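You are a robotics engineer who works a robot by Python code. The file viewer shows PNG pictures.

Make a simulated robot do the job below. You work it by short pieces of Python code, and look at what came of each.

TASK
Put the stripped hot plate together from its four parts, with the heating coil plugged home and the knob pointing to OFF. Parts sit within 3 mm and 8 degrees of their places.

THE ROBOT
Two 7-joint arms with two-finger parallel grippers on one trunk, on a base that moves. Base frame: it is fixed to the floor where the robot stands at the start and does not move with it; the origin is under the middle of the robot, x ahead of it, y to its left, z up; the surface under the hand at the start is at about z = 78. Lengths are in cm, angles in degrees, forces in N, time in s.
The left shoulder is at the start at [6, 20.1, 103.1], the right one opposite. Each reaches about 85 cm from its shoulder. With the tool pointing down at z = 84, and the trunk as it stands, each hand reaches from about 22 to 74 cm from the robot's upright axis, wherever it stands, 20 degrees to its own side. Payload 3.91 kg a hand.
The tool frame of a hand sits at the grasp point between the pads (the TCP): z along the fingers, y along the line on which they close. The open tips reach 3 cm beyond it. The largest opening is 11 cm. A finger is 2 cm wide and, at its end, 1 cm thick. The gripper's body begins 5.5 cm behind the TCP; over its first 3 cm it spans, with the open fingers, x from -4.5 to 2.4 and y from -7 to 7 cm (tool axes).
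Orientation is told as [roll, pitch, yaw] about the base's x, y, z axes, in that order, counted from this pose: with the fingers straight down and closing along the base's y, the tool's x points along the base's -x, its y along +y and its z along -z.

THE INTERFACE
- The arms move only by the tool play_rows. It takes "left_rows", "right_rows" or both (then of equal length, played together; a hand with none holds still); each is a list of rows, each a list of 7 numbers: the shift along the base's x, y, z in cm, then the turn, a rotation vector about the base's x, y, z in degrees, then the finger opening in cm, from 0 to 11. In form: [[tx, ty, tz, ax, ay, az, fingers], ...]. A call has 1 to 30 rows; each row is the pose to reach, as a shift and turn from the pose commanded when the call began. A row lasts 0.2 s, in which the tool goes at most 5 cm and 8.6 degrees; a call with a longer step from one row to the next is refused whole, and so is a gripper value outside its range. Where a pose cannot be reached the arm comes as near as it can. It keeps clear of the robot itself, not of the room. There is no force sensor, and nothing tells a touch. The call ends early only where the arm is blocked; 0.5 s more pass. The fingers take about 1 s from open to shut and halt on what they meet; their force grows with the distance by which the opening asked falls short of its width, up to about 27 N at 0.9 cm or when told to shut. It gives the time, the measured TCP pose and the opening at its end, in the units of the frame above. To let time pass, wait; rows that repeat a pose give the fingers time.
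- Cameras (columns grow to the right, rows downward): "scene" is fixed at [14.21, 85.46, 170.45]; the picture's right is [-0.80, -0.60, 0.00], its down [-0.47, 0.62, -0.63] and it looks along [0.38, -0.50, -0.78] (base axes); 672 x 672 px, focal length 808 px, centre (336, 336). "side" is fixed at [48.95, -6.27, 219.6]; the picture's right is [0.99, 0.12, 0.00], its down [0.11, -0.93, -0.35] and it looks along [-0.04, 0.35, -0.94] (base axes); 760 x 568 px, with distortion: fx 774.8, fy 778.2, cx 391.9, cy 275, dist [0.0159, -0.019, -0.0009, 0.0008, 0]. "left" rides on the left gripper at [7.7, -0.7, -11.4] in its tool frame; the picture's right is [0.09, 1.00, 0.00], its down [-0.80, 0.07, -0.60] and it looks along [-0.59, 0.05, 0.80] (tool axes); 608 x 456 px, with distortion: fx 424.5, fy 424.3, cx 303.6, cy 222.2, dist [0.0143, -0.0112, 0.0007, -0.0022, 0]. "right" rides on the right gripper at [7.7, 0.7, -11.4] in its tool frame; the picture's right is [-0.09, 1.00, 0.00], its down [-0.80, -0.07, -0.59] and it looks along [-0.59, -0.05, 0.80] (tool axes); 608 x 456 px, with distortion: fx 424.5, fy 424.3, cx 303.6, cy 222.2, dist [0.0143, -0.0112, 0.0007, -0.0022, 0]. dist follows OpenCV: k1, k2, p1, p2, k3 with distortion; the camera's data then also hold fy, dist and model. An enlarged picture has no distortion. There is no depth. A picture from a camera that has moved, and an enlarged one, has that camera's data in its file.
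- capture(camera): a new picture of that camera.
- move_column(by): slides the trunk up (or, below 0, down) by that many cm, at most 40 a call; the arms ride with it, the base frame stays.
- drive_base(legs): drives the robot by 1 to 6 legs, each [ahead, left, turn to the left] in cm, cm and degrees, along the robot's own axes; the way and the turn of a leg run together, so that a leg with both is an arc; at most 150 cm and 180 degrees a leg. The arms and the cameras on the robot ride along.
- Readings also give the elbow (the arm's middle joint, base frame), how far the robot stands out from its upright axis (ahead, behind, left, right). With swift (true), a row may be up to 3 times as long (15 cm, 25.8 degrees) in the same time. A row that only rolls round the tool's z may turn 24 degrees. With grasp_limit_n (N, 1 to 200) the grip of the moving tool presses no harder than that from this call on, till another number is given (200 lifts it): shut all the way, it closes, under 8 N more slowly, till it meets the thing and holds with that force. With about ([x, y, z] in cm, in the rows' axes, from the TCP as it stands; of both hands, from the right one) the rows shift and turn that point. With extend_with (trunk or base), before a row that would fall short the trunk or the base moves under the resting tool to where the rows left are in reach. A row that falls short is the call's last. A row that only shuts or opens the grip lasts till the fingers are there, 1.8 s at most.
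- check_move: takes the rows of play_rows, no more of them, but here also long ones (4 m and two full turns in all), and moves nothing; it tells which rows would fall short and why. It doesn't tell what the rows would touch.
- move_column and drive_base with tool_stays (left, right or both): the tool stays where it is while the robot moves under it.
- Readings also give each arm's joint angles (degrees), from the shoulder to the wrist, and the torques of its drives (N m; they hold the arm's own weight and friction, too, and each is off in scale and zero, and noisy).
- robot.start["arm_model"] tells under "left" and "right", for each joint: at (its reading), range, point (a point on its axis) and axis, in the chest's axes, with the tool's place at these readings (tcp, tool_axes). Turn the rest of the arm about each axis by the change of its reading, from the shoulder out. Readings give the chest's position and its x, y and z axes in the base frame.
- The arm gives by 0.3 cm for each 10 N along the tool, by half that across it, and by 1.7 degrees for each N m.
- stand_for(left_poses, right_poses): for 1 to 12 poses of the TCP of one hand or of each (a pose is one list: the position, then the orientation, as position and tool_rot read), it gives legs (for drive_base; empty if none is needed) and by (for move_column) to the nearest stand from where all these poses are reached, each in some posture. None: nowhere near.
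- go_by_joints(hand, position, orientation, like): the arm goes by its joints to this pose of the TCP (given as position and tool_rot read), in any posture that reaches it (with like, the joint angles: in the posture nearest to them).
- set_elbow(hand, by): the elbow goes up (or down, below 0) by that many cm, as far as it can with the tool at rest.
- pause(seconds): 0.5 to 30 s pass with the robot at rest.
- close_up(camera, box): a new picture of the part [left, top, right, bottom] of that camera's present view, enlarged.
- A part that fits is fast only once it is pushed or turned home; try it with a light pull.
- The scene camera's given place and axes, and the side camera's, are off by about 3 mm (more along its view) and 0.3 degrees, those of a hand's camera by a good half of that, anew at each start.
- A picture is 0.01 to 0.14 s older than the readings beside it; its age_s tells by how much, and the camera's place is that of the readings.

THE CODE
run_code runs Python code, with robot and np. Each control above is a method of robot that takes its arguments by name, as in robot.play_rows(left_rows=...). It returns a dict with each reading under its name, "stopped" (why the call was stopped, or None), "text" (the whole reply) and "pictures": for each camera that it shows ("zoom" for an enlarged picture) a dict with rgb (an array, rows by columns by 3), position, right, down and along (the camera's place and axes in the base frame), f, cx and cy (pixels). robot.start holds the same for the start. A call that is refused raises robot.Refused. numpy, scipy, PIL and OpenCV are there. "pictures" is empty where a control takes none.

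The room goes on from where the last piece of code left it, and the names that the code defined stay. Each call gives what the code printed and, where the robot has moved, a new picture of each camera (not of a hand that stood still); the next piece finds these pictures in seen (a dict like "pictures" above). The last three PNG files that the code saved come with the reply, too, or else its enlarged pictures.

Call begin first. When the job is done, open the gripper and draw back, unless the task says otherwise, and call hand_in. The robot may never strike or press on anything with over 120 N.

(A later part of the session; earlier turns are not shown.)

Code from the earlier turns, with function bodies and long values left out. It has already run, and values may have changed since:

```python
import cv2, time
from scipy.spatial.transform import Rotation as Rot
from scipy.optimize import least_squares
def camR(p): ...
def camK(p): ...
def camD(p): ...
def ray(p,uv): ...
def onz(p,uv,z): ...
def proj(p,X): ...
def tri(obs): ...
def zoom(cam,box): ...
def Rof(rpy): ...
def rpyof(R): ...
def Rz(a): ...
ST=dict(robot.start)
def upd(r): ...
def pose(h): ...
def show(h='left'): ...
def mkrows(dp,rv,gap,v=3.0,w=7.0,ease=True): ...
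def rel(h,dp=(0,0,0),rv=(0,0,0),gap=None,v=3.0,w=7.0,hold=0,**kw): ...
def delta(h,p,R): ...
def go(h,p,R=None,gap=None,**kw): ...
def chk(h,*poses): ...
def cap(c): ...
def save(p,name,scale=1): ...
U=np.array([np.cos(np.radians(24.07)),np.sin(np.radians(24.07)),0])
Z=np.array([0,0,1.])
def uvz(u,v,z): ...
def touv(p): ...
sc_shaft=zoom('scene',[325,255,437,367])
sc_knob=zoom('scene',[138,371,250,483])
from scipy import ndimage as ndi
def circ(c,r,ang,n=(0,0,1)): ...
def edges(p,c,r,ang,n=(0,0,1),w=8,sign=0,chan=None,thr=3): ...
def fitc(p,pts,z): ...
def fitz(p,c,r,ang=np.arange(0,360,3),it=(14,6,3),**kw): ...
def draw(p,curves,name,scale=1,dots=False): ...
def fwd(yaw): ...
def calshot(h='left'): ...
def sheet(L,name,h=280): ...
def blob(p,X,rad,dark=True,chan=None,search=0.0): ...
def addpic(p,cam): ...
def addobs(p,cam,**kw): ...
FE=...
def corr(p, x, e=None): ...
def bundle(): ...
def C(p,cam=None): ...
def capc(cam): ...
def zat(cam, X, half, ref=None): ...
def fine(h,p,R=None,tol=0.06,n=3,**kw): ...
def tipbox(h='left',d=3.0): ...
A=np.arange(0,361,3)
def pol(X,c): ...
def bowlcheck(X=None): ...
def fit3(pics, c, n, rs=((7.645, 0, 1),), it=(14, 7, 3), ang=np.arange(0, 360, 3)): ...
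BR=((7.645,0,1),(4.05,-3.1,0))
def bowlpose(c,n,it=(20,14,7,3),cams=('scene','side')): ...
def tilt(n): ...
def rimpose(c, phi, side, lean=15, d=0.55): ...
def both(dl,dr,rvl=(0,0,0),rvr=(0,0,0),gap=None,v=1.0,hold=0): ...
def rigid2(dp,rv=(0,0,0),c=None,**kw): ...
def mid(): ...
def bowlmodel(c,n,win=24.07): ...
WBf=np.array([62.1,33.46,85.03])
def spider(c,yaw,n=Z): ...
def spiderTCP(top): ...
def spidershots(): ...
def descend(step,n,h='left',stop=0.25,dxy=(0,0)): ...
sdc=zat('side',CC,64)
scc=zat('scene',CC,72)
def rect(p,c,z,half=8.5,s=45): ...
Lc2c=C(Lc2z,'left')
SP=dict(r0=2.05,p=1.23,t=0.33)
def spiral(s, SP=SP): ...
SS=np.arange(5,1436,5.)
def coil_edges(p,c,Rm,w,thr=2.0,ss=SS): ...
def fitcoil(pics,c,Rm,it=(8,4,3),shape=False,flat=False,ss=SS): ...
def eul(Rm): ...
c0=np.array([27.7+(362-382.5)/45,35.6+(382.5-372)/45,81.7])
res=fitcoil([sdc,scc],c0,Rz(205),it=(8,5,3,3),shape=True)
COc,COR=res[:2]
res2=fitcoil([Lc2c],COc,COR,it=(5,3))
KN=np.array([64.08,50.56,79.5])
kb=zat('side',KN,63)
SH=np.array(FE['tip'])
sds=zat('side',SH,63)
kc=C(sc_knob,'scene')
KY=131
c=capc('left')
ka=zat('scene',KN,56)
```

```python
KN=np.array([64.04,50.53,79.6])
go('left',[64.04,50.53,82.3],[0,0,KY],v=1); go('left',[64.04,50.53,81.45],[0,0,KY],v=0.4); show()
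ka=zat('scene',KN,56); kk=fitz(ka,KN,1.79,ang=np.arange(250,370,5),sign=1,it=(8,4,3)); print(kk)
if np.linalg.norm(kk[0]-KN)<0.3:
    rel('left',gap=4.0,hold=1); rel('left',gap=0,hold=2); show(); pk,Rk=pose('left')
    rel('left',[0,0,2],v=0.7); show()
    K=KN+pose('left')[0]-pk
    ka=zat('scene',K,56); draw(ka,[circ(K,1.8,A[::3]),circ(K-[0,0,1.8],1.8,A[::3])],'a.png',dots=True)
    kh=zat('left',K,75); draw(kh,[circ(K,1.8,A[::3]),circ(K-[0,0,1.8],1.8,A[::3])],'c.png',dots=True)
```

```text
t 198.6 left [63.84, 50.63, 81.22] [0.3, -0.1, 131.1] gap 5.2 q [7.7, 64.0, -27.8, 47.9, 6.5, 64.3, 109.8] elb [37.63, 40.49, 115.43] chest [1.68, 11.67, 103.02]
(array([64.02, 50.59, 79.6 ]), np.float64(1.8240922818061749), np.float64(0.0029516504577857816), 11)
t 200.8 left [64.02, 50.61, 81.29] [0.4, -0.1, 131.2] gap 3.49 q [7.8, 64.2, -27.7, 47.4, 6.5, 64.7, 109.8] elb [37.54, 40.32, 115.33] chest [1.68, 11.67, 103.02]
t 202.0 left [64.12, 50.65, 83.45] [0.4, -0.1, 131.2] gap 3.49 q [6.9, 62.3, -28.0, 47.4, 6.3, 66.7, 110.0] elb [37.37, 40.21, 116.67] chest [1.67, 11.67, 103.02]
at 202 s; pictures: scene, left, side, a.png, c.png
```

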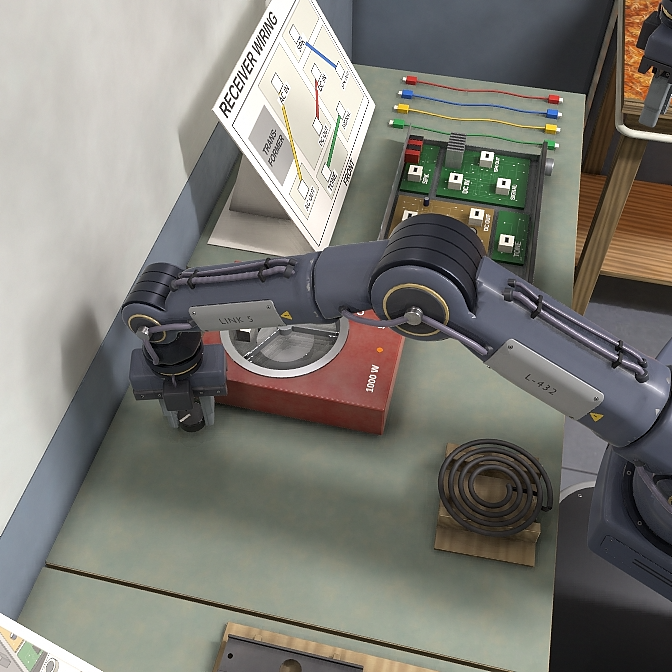

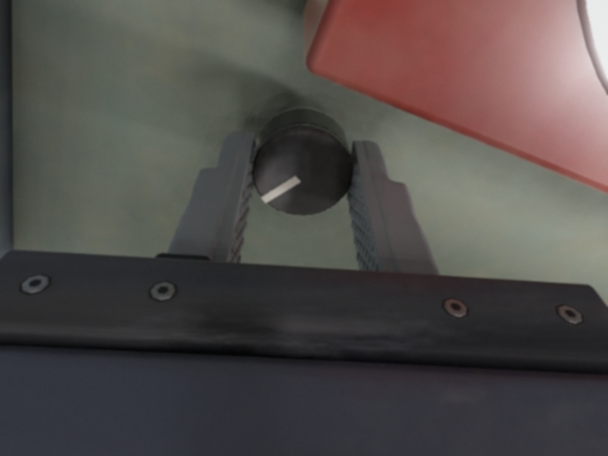

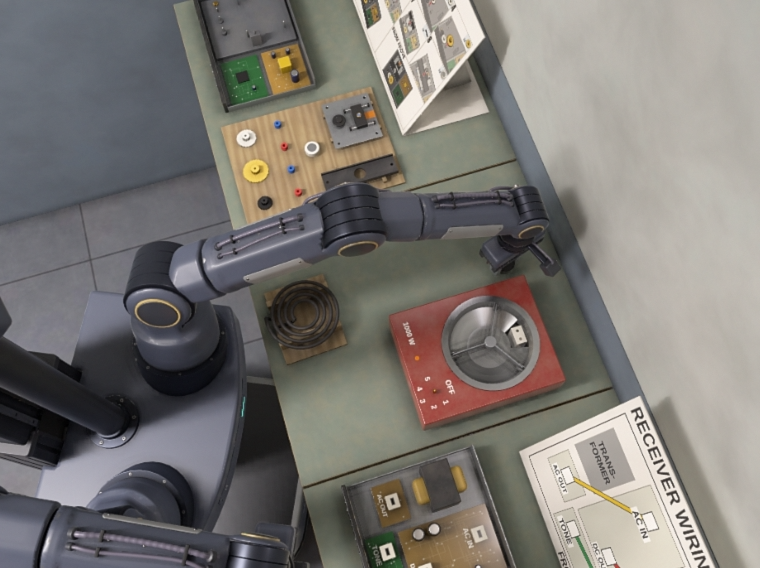

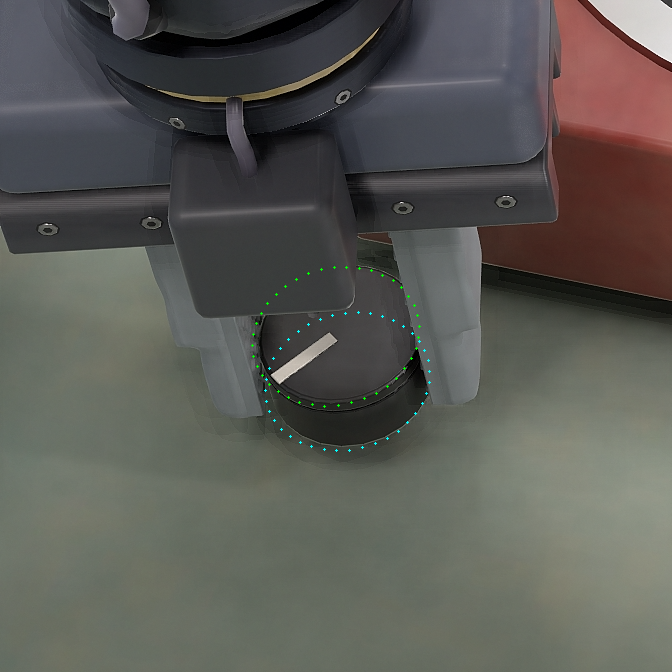

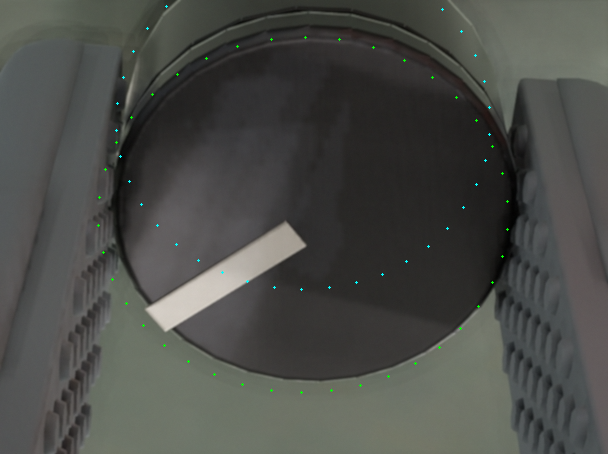

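```python
KO=Rk.T@(KN-pk); print(KO)
KYf=KY+0.2-57.05
go('left',[63,49,95],[0,0,KY],v=2.5)
Rf=Rof([0,0,KYf])
def knobTCP(bot): return np.r_[SH[:2],bot+1.8]-Rf@KO
go('left',knobTCP(91.5),Rf,v=2.5); fine('left',knobTCP(90.8),Rf,v=1); show()
def knobshots():
    p,R=pose('left'); K=p+R@KO
    ka=zat('scene',(K+SH)/2,56); kh=zat('left',(K+SH)/2,120)
    tg=np.r_[SH[:2],K[2]]
    m=[circ(tg,1.8,A[::3]),circ(tg-[0,0,1.8],1.8,A[::3]),SH,np.linspace(tg,tg+1.8*U,6)]
    draw(ka,m,'a.png',dots=True); draw(kh,m,'c.png',dots=True)
    return K,ka,kh
K,ka,kh=knobshots(); print(K)
```

```text
[0.08 0.03 1.69]
t 208.8 left [52.88, 23.22, 94.23] [-0.2, -0.4, 74.2] gap 3.49 q [-26.3, 40.1, -17.7, 86.6, -10.0, 59.1, 92.2] elb [26.97, 31.26, 130.76] chest [1.66, 11.5, 103.12]
[52.84 23.16 92.54]
at 209 s; pictures: scene, left, side, a.png, c.png
```

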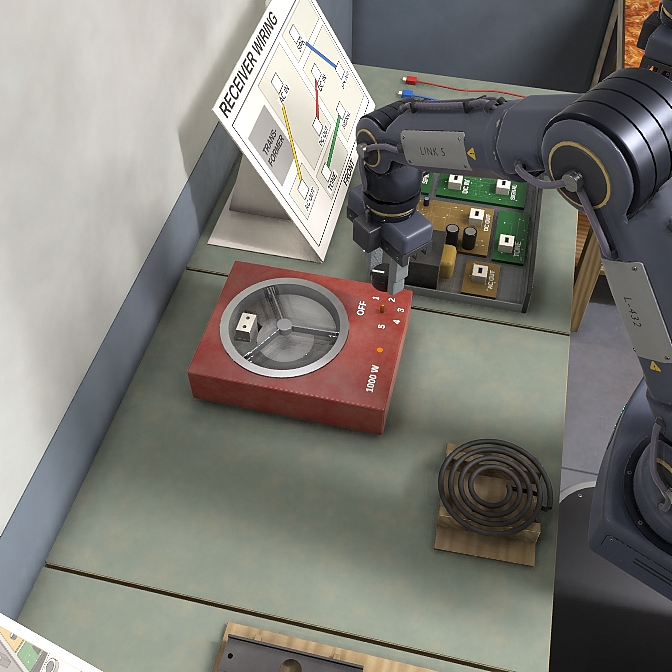

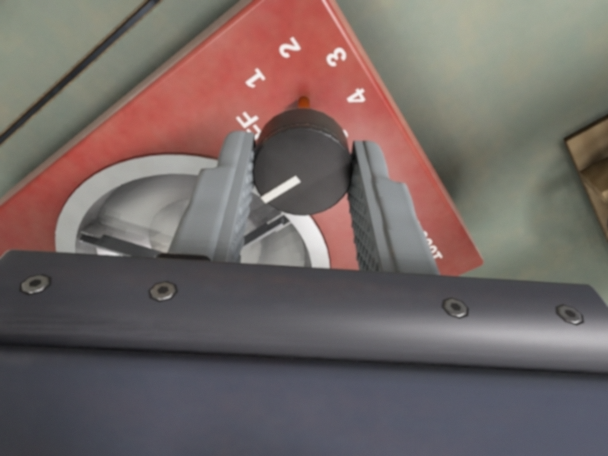

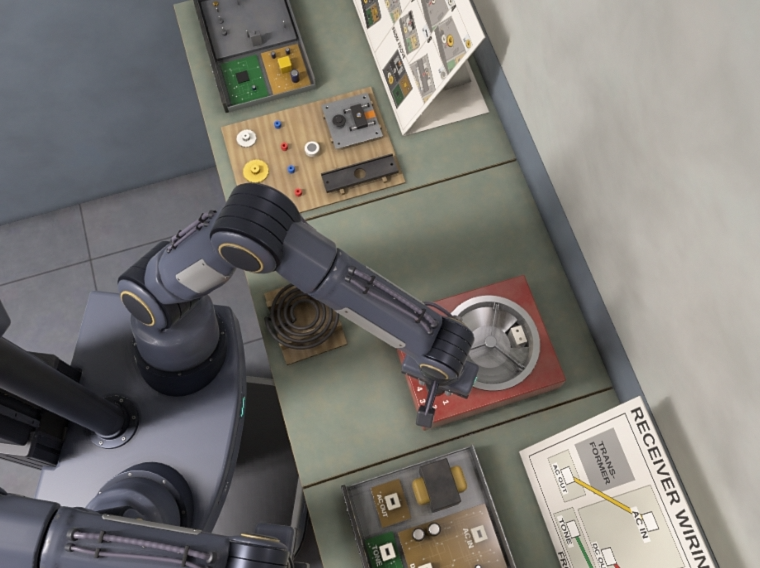

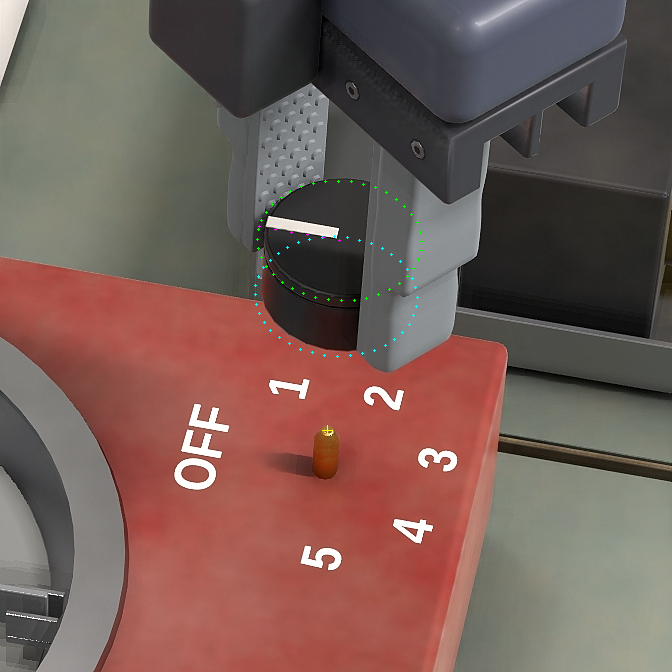

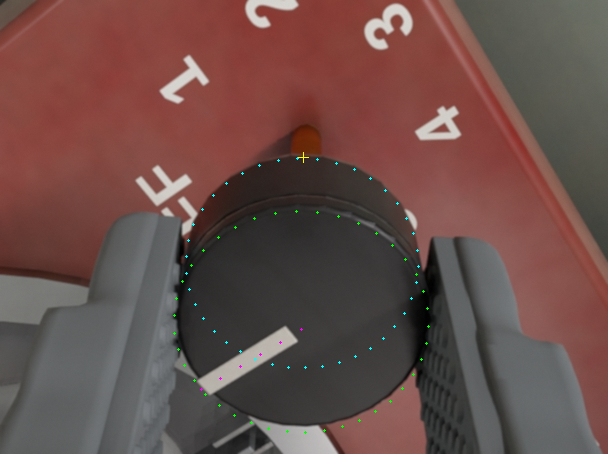

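```python
Xi,e1=tri([(ka,(338,233)),(kh,(292,334))]); Xo,e2=tri([(ka,(267,221.5)),(kh,(203,386))]); print(Xi,Xo,e1,e2,np.degrees(np.arctan2(*(Xo-Xi)[1::-1])))
def ptr(p,zt,guess):
    # white pointer: centroid and direction on the plane z=zt
    im=p['rgb'].astype(float); g=im.min(2); c=proj(p,guess); s=p['f']/np.linalg.norm(guess-p['position'])
    m=g>150; lab,n=ndi.label(m); best=None
    for i in range(1,n+1):
        yy,xx=np.nonzero(lab==i); ar=len(yy)/s**2
        if 0.2<ar<0.7:
            d=np.hypot(xx.mean()-c[0],yy.mean()-c[1])/s
            if best is None or d<best[0]: best=(d,xx,yy)
    X=onz(p,np.c_[best[1],best[2]],zt); m_=X.mean(0); w,vv=np.linalg.eigh(np.cov((X-m_)[:,:2].T)); d=vv[:,1]
    return m_,np.degrees(np.arctan2(d[1],d[0]))%180,np.sqrt(12*w[::-1]),np.array([best[1].mean(),best[2].mean()])
pa=ptr(kc,79.68,KN+fwd(81)); pb=ptr(kb,79.68,KN+fwd(81)); print(pa,pb); PT0=tri([(kc,pa[3]),(kb,pb[3])]); print(PT0,pol(PT0[0],KN))
pa=ptr(ka,K[2]+0.08,K+U); pb=ptr(kh,K[2]+0.08,K+U); print(pa,pb); print(tri([(ka,pa[3]),(kh,pb[3])]))
print('shaft base in hand cam',onz(kh,(306,125),84.75)+0.3*fwd(74))
```

```text
[53.01 23.26 92.68] [54.46 23.9  92.65] [0.020286813713879782, 0.020286813713881195] [0.017416489160280157, 0.017416489160284772] 23.583056740756
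(array([64.19, 51.52, 79.68]), np.float64(81.1942883000709), array([1.59, 0.3 ]), array([294.99, 339.16])) (array([64.19, 51.5 , 79.68]), np.float64(81.10922497320878), array([1.58, 0.3 ]), array([386.01, 255.5 ]))
(array([64.19, 51.52, 79.66]), [0.004964056961349471, 0.004964056961349165]) [ 1.   81.12 79.66]
(array([53.76, 23.54, 92.62]), np.float64(23.78603531501804), array([1.59, 0.31]), array([301.7 , 226.69])) (array([53.75, 23.61, 92.62]), np.float64(24.453032065519295), array([1.58, 0.28]), array([247.6 , 360.01]))
(array([53.74, 23.58, 92.67]), [0.0012654017049494658, 0.001265401704963836])
shaft base in hand cam [52.92 23.51 84.75]
at 209 s; pictures: none, as the robot has not moved
```

```python
def regis(p,ref,c,z,half=4.5,s=50,mask=None):
    A_=rect(ref,c,z,half,s).astype(np.float32); B_=rect(p,c,z,half,s).astype(np.float32)
    def feat(I): 
        g=I.min(2); return ndi.gaussian_filter((g>ndi.median_filter(g,31)+45).astype(np.float32),1.5)
    a,b=feat(A_),feat(B_)
    if mask is not None:
        n=a.shape[0]; g=(np.arange(n)-n/2)/s; X,Y=np.meshgrid(c[0]+g,c[1]-g); b=b*mask(X,Y)
    k=25; r=cv2.matchTemplate(a,b[k:-k,k:-k].astype(np.float32),cv2.TM_CCORR); j,i=np.unravel_index(r.argmax(),r.shape)
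    return np.array([(i-k)/s,-(j-k)/s,0])
mk=lambda X,Y:(Y<SH[1]-1.0)|(X<SH[0]-2.0)
d1=regis(kh,sds,SH,84.75,mask=mk); d2=regis(ka,sds,SH,84.75,mask=lambda X,Y:(Y>SH[1]-3.5)); print(d1,d2)
kh2=dict(kh); kh2['position']=kh['position']+d1
Xc=tri([(ka,pa[3]),(kh2,pb[3])]); print(Xc); Kc=Xc[0]-U-[0,0,0.06]; print(Kc,SH)
```

```text
[ 0.04 -0.16  0.  ] [-0.02  0.08  0.  ]
(array([53.8 , 23.49, 92.56]), [0.002397699885299955, 0.002397699885292228])
[52.88 23.08 92.5 ] [52.9  23.31 86.2 ]
at 209 s; pictures: none, as the robot has not moved
```

```python
rel('left',[0.02,0.2,-4.1],v=0.8); show()
def knobmeas():
    K,ka,kh=knobshots()
    pa=ptr(ka,K[2]+0.06,K+U); pb=ptr(kh,K[2]+0.06,K+U)
    d1=regis(kh,sds,SH,84.72,mask=mk); kh2=dict(kh); kh2['position']=kh['position']+d1
    Xc=tri([(ka,pa[3]),(kh2,pb[3])]); Kc=Xc[0]-fwd((pa[1]+pb[1])/2)-[0,0,0.06]
    print('kin',K,'scene',pa[0]-fwd(pa[1]),pa[1],pb[1],'d1',d1,'tri',Kc,Xc[1],'err',Kc-SH)
    return Kc
Kc=knobmeas()
```

```text
t 210.5 left [52.83, 23.33, 90.25] [-0.1, -0.4, 74.2] gap 3.49 q [-24.6, 43.6, -17.8, 88.7, -9.8, 53.3, 91.8] elb [28.56, 30.75, 129.51] chest [1.66, 11.5, 103.12]
kin [52.79 23.27 88.56] scene [52.88 23.19 88.62] 23.650053054468714 24.28902487187753 d1 [ 0.02 -0.08  0.  ] tri [52.86 23.2  88.58] [0.0074057975452038035, 0.0074057975451922884] err [-0.04 -0.11  2.38]
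at 211 s; pictures: scene, left, side, a.png, c.png
```

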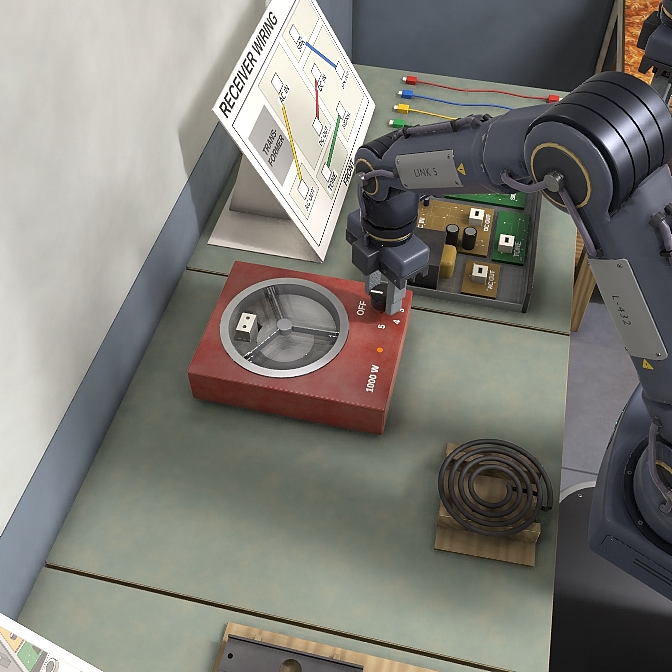

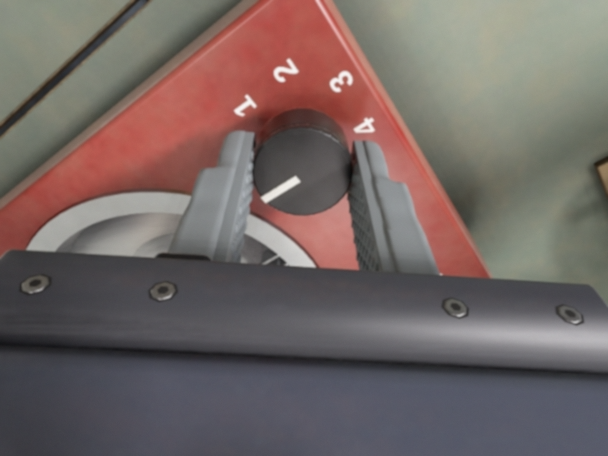

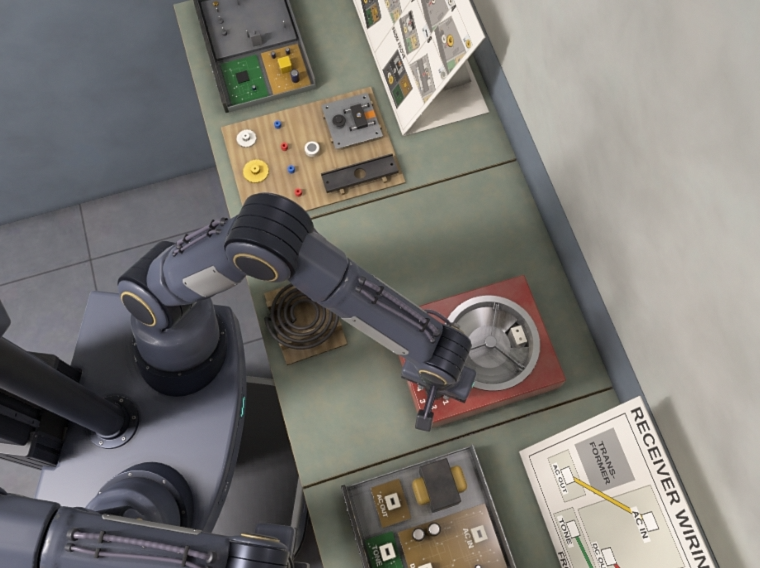

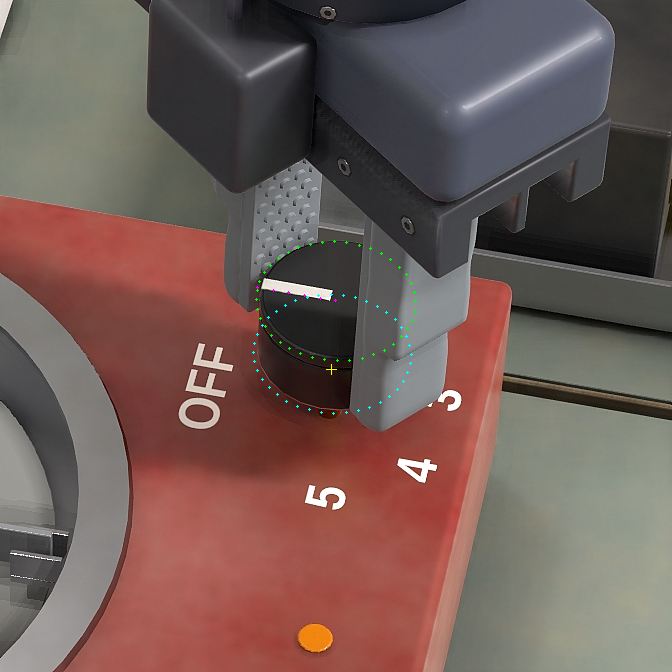

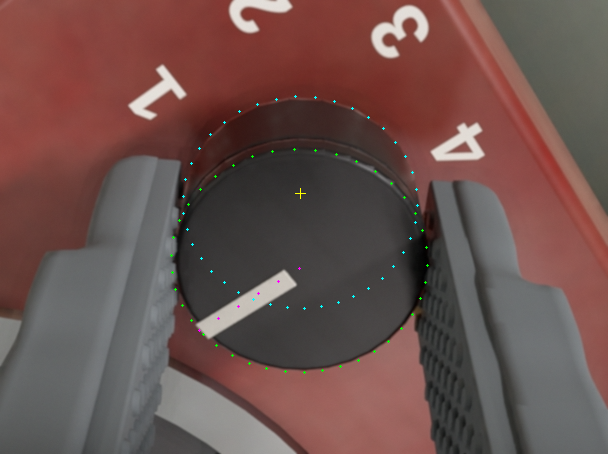

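```python
rel('left',[0.04,0.11,-0.25],hold=1); Kc=knobmeas()
e=SH-Kc
descend(0.25,8,dxy=(e[0],e[1]),stop=0.3)
Kc=knobmeas()
```

```text
kin [53.04 23.45 88.32] scene [52.89 23.34 88.38] 23.843848534946886 24.207802642562342 d1 [-0.06 -0.1   0.  ] tri [52.91 23.31 88.29] [0.004041480943428291, 0.004041480943436832] err [0.01 0.   2.08]
89.76 [52.92, 23.6, 89.75] [-0.2, -0.4, 74.2] 3.49 [-4.59, -13.96, 1.19, -4.7, 0.07, 0.07, -0.01]
89.51 [53.03, 23.5, 89.45] [-0.2, -0.4, 74.2] 3.49 [-4.68, -13.84, 1.43, -4.84, 0.09, -0.02, 0.02]
89.26 [52.96, 23.4, 89.09] [0.0, -0.2, 74.1] 3.49 [-4.53, -14.75, 1.03, -5.02, -0.17, -0.37, 0.05]
89.01 [52.96, 23.63, 89.04] [-0.1, -0.2, 74.1] 3.49 [-3.89, -14.22, 0.61, -4.59, -0.3, -0.25, 0.03]
88.76 [52.87, 23.4, 88.56] [-0.1, -0.3, 74.3] 3.49 [-4.52, -14.06, 1.06, -4.01, -0.03, 0.08, 0.07]
88.51 [53.04, 23.38, 88.38] [0.0, -0.3, 74.3] 3.49 [-4.36, -13.91, 1.36, -5.03, 0.01, -0.2, 0.02]
88.26 [53.03, 23.36, 88.36] [0.2, -0.3, 74.3] 3.49 [-5.16, -13.23, 1.3, -3.9, 0.07, -0.32, 0.06]
88.01 [53.01, 23.36, 88.38] [0.1, -0.2, 74.3] 3.49 [-3.34, -9.22, 1.39, -2.3, 0.14, -0.39, 0.04]
contact
kin [52.96 23.3  86.69] scene [52.89 23.3  86.75] 24.19361002170723 24.221139478890564 d1 [ 0.02 -0.18  0.  ] tri [52.88 23.31 86.69] [0.00676551790118389, 0.006765517901192478] err [-0.02 -0.    0.49]
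at 216 s; pictures: scene, left, side, a.png, c.png
```

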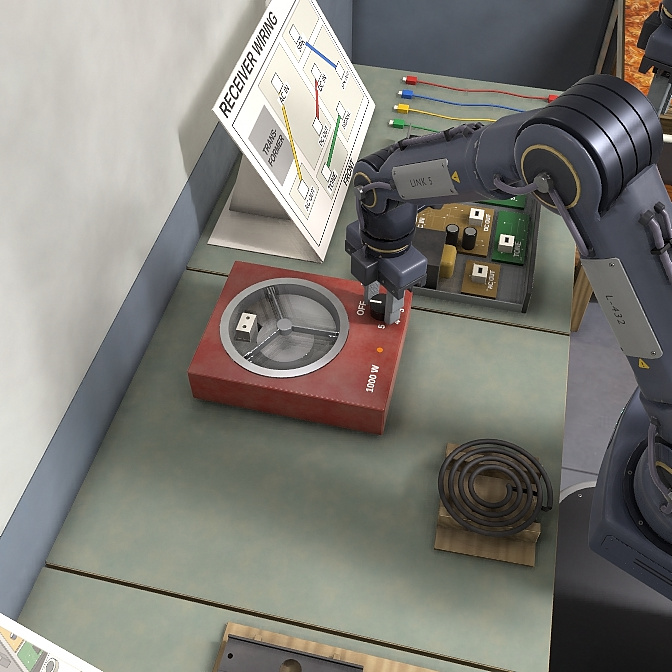

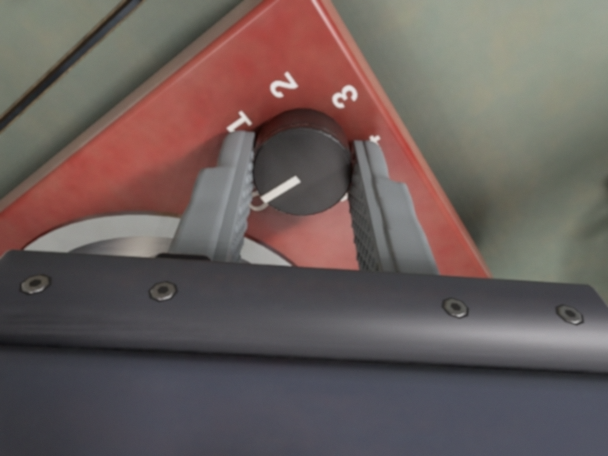

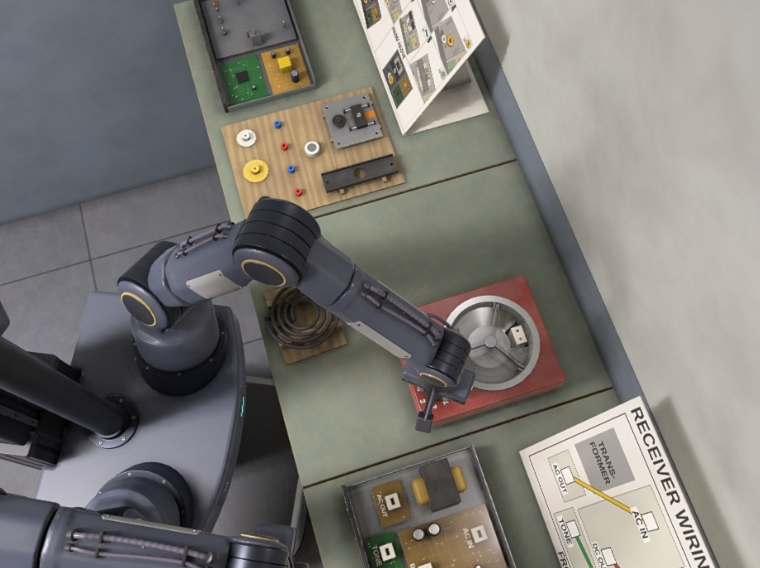

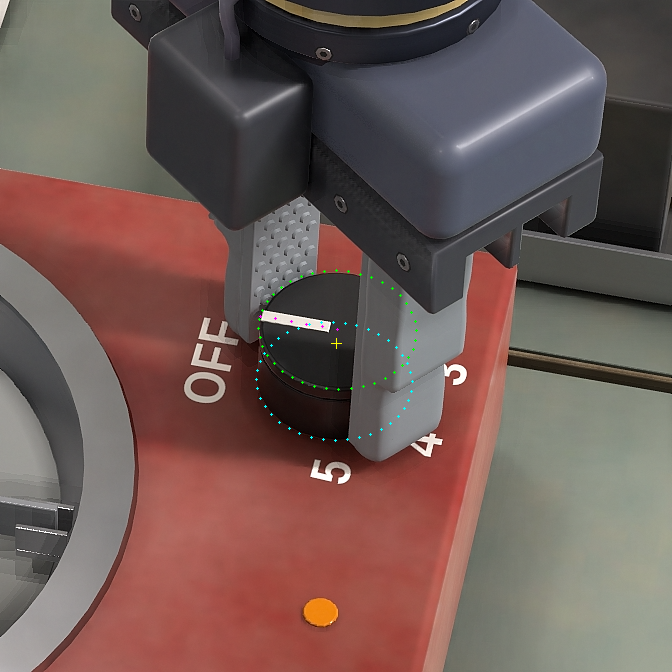

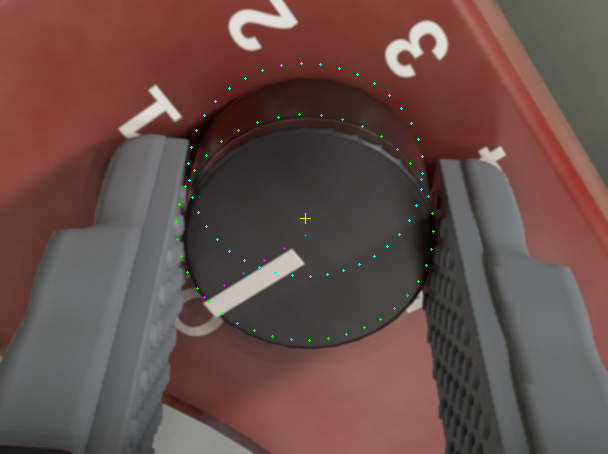

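```python
def st(h='left'): print(ST[h+'_position'],ST[h+'_tool_rot'],ST[h+'_finger_gap'],ST[h+'_joint torques'])
for i in range(2):
    rel('left',[0,0,-0.25],hold=1); st()
Kc=knobmeas()
rel('left',[0,0,0.8],v=0.3,hold=1); st(); Kc=knobmeas()
for i in range(2):
    rel('left',[0,0,0.15],hold=1); st()
Kc=knobmeas()
```

```text
[53.01, 23.36, 88.37] [-0.1, -0.1, 74.2] 3.49 [-2.87, -7.54, 1.12, -0.9, 0.15, -0.67, 0.04]
[53.01, 23.37, 88.37] [-0.1, -0.1, 74.2] 3.49 [-1.75, -5.11, 0.61, -0.96, -0.02, -1.29, 0.04]
kin [52.97 23.31 86.68] scene [52.89 23.3  86.74] 24.202310995300905 24.19017300199002 d1 [ 0.02 -0.04  0.  ] tri [52.88 23.31 86.69] [0.0013908214451103834, 0.0013908214450823425] err [-0.02 -0.    0.49]
[53.01, 23.36, 88.37] [-0.1, -0.2, 74.2] 3.49 [-4.37, -12.15, 0.95, -3.17, 0.04, -0.36, 0.08]
kin [52.97 23.3  86.68] scene [52.9  23.3  86.74] 24.143132068601062 24.13385225492314 d1 [ 0.02 -0.04  0.  ] tri [52.89 23.31 86.69] [0.0020527791128685958, 0.002052779112862496] err [-0.01 -0.    0.49]
[53.01, 23.36, 88.37] [-0.1, -0.2, 74.2] 3.49 [-5.82, -13.8, 1.4, -4.2, 0.19, -0.35, 0.11]
[53.01, 23.37, 88.37] [-0.1, -0.1, 74.2] 3.49 [-5.05, -16.36, 0.93, -4.85, -0.13, -0.1, 0.09]
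kin [52.97 23.31 86.68] scene [52.9  23.3  86.74] 24.200903102252454 24.109394236783174 d1 [ 0.02 -0.04  0.  ] tri [52.89 23.31 86.69] [0.0034012476221498555, 0.0034012476221349187] err [-0.01 -0.    0.49]
at 219 s; pictures: scene, side, a.png, c.png
```

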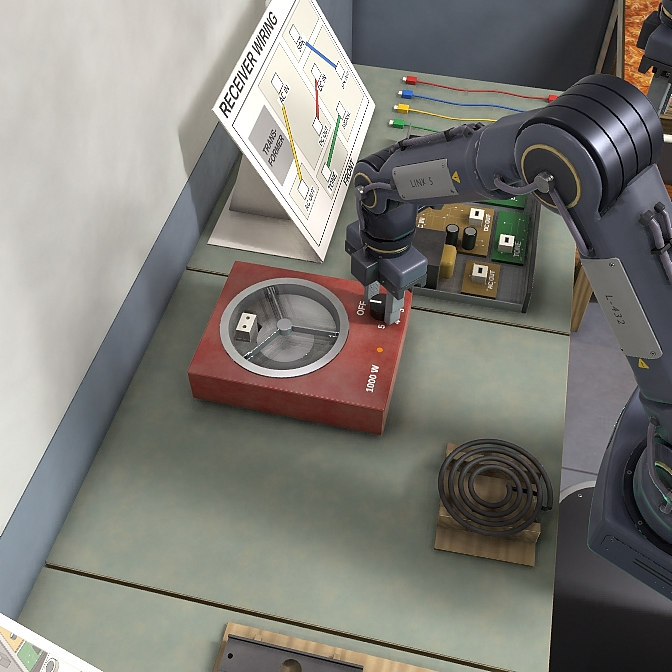

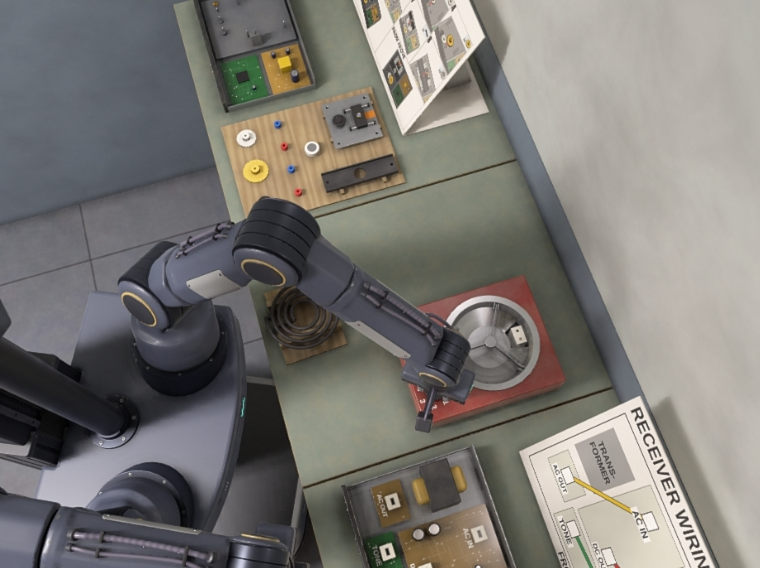

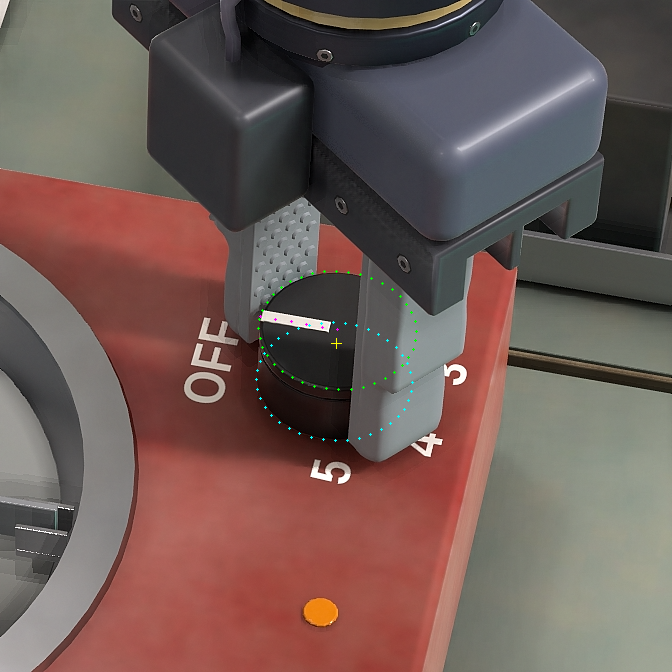

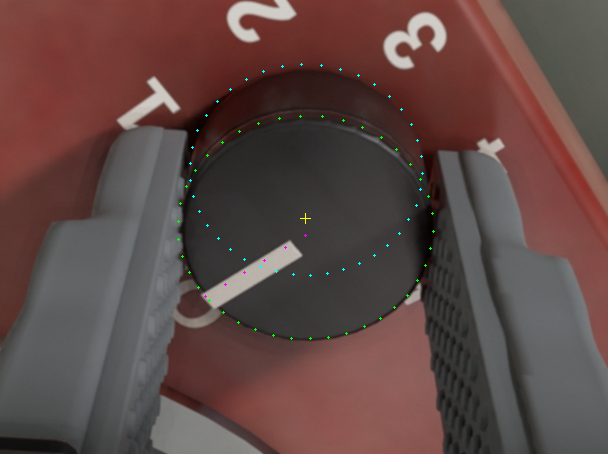

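```python
rel('left',[0,0,-0.2]); rel('left',gap=5.2,hold=2); rel('left',[0,0,3],v=1); rel('left',[-3,5,11]); show()
ka=zat('scene',SH,56); print(ptr(ka,86.75,SH+U)); save(ka,'a.png')
PD=204.5
Pc=COc+4.43*fwd(PD); Pc[2]=84.35; print(Pc)
Pf=np.array([62.1,33.41,88.3])+4.43*U
for y in (114.5,-65.5):
    print(y,chk('left',(Pc+[0,0,10],[0,0,y]),(Pc,[0,0,y])))
    print(robot.stand_for(left_poses=[[*map(float,Pc),0,0,y],[*map(float,Pc+[0,0,8]),0,0,y]])['text'])
```

```text
t 223.7 left [50.03, 28.59, 102.38] [-0.4, -0.2, 74.3] gap 5.22 q [-25.6, 26.8, -18.0, 88.2, -12.7, 69.5, 88.5] elb [21.25, 35.67, 133.88] chest [1.56, 11.63, 103.02]
(array([53.81, 23.71, 86.75]), np.float64(24.04834348336226), array([1.6 , 0.32]), array([294.69, 312.77]))
[23.21 34.27 84.35]
114.5 left hand would fall short: row 2 (row 2: the arm would meet the robot's body; short by 5.8 cm and 0.0 degrees; the last pose is in reach with the trunk moved by -10.0 cm; with extend_with the robot looks for a place from which the rows are in reach)
legs: []
by: -10.0
-65.5 left hand would fall short: row 2 (row 2: the arm would meet the robot's body; short by 5.5 cm and 0.0 degrees; the last pose is in reach with the trunk moved by -10.0 cm; with extend_with the robot looks for a place from which the rows are in reach)
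legs: []
by: -10.0
at 224 s; pictures: scene, left, side, a.png
```

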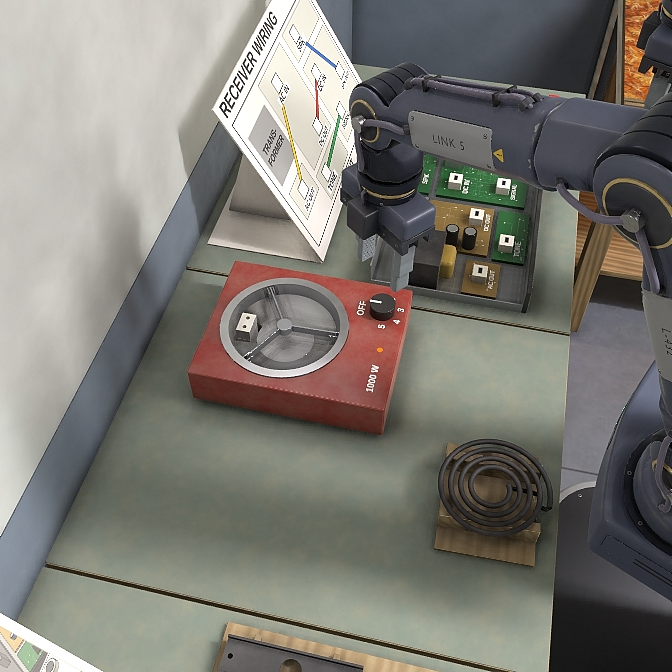

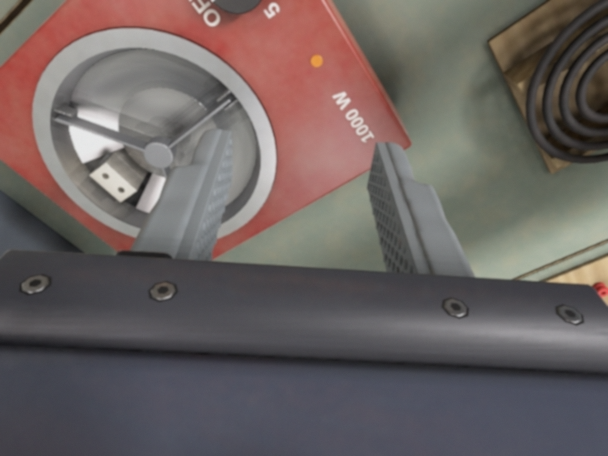

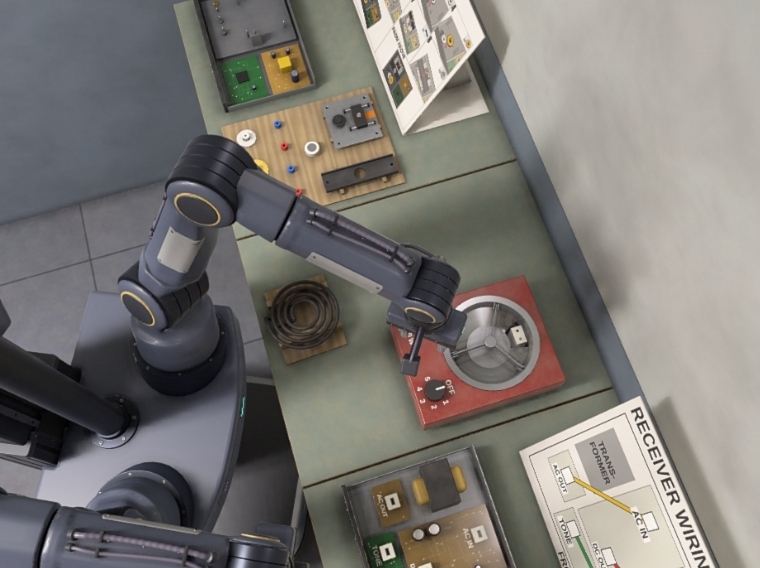

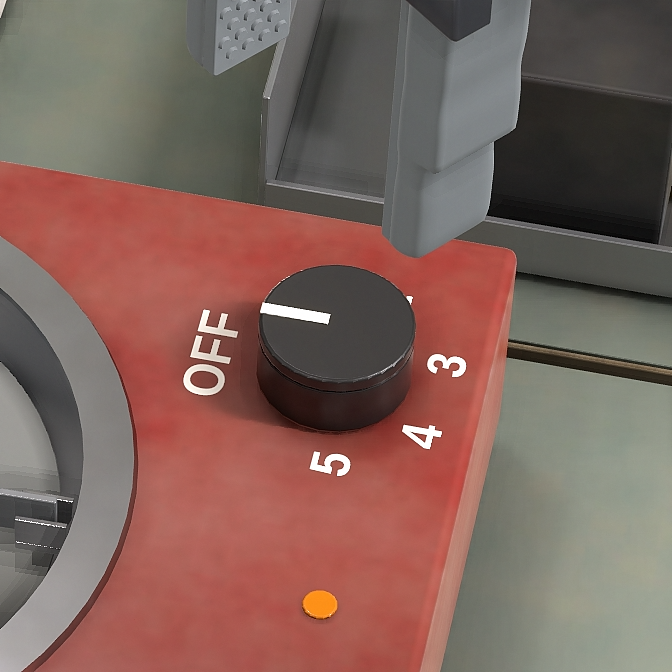

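```python
r=upd(robot.drive_base(legs=[[0.3,-14,0]])); print(ST['robot x, y, heading']); show()
for y in (114.5,-65.5):
    print(y,chk('left',(Pc+[0,0,14],[0,0,y]),(Pc,[0,0,y])))
    print(y,chk('left',(Pf+[0,0,5],[0,0,y]),(Pf,[0,0,y])))
```

```text
[1.49, -2.27, -0.5]
t 225.5 left [50.17, 14.44, 102.33] [-0.3, -0.2, 74.1] gap 5.22 q [-25.7, 26.8, -18.0, 88.2, -12.7, 69.5, 88.6] elb [21.86, 21.61, 133.65] chest [1.71, -2.37, 103.07]
114.5 every row is in reach
114.5 every row is in reach
-65.5 every row is in reach
-65.5 every row is in reach
at 226 s; pictures: scene, right, left, side
```

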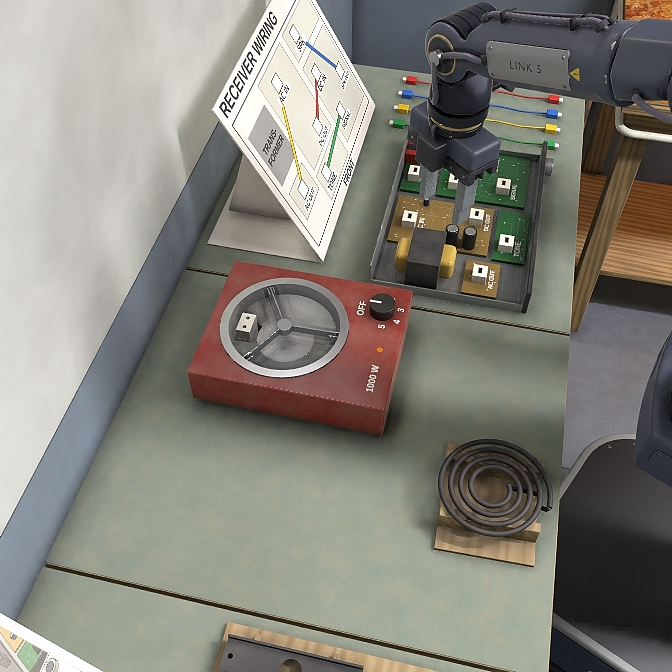

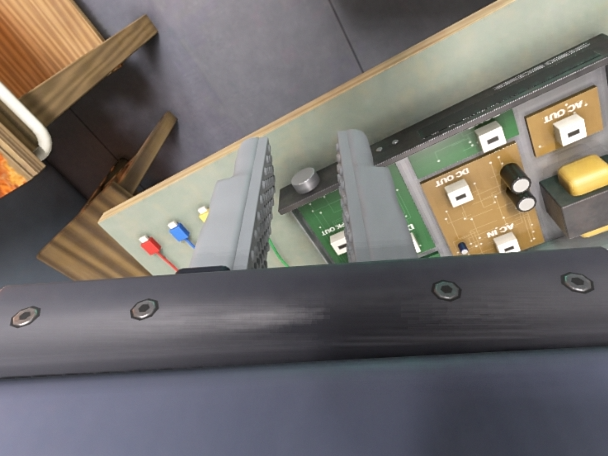

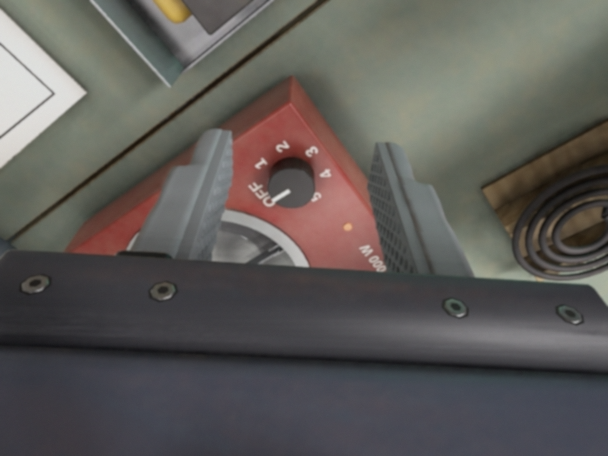

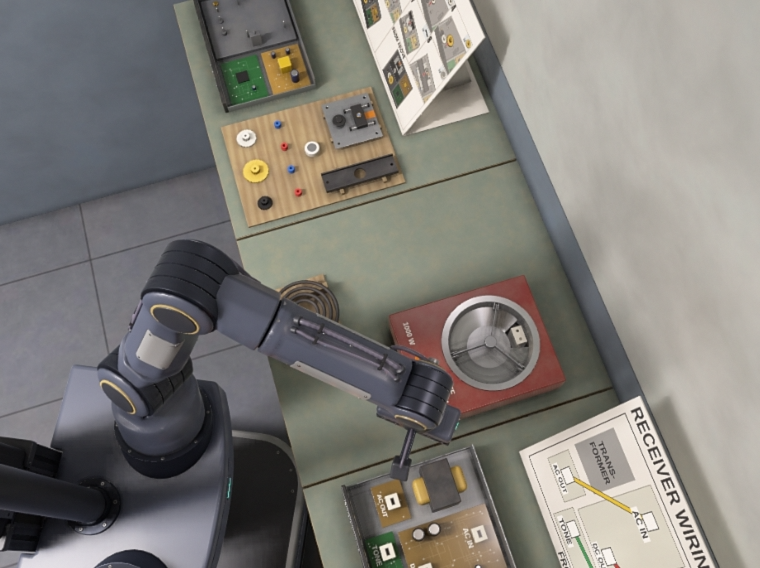

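```python
ra_=zat('scene',WBf,75); rb_=zat('side',WBf,64)
for k in('h1','h2'):
    print(k,tri([(ra_,blob(ra_,FE[k],0.3)),(rb_,blob(rb_,FE[k],0.3))]),FE[k])
print('bowl',fit3([ra_,rb_],WBf,Z,BR,it=(6,3)))
print('hub',fitz(ra_,[62.1,33.5,85.25],1.0,ang=np.arange(230,370,4),it=(5,3)),fitz(rb_,[62.1,33.5,85.25],1.0,ang=np.arange(0,181,4),it=(5,3)))
CY=PD+90-360
go('left',[36,36,102],[0,0,0],gap=7.0,w=8); go('left',Pc+[0,0,12],[0,0,CY],w=8); show()
fine('left',Pc+[0,0,2.2],[0,0,CY],v=1.5); show()
c=capc('left'); draw(c,[spiral(SS)@COR.T+COc],'c.png',scale=2,dots=True)
a=zat('scene',COc,72); draw(a,[spiral(SS)@COR.T+COc]+tipbox(d=3.17),'a.png',dots=True)
res=fitcoil([a],COc,COR,it=(5,3),flat=True); print(res[0],eul(res[1]),res[2:])
```

```text
h1 (array([66.91, 36.41, 84.02]), [0.0017493982641848221, 0.0017493982641969517]) [66.91 36.41 84.03]
h2 (array([67.56, 34.95, 84.02]), [0.0030949699356190305, 0.003094969935634561]) [67.56 34.95 84.04]
bowl (array([62.11, 33.47, 85.03]), array([-0.,  0.,  1.]), 0.01401868858231392, 244, 455)
hub (array([62.05, 33.55, 85.25]), np.float64(1.0146534642566953), np.float64(0.010293634996649592), 35) (array([62.09, 33.35, 85.25]), np.float64(1.1386739801931764), np.float64(0.016662846282368693), 44)
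t 231.4 left [23.18, 34.08, 96.31] [0.1, -0.4, -65.6] gap 6.99 q [-2.2, -19.4, -29.7, 132.3, -31.8, 59.0, -76.7] elb [-3.42, 29.38, 132.82] chest [1.7, -2.23, 102.93]
t 235.2 left [23.17, 34.31, 86.59] [-0.3, 0.0, -64.9] gap 6.99 q [1.6, 3.0, -42.3, 138.8, -27.5, 27.9, -84.8] elb [9.52, 29.47, 134.88] chest [1.73, -2.23, 102.93]
[27.25 36.11 81.74] [  -0.04    0.02 -145.15] (0.0021114553982676254, 442, 463)
at 235 s; pictures: scene, left, side, c.png, a.png
```

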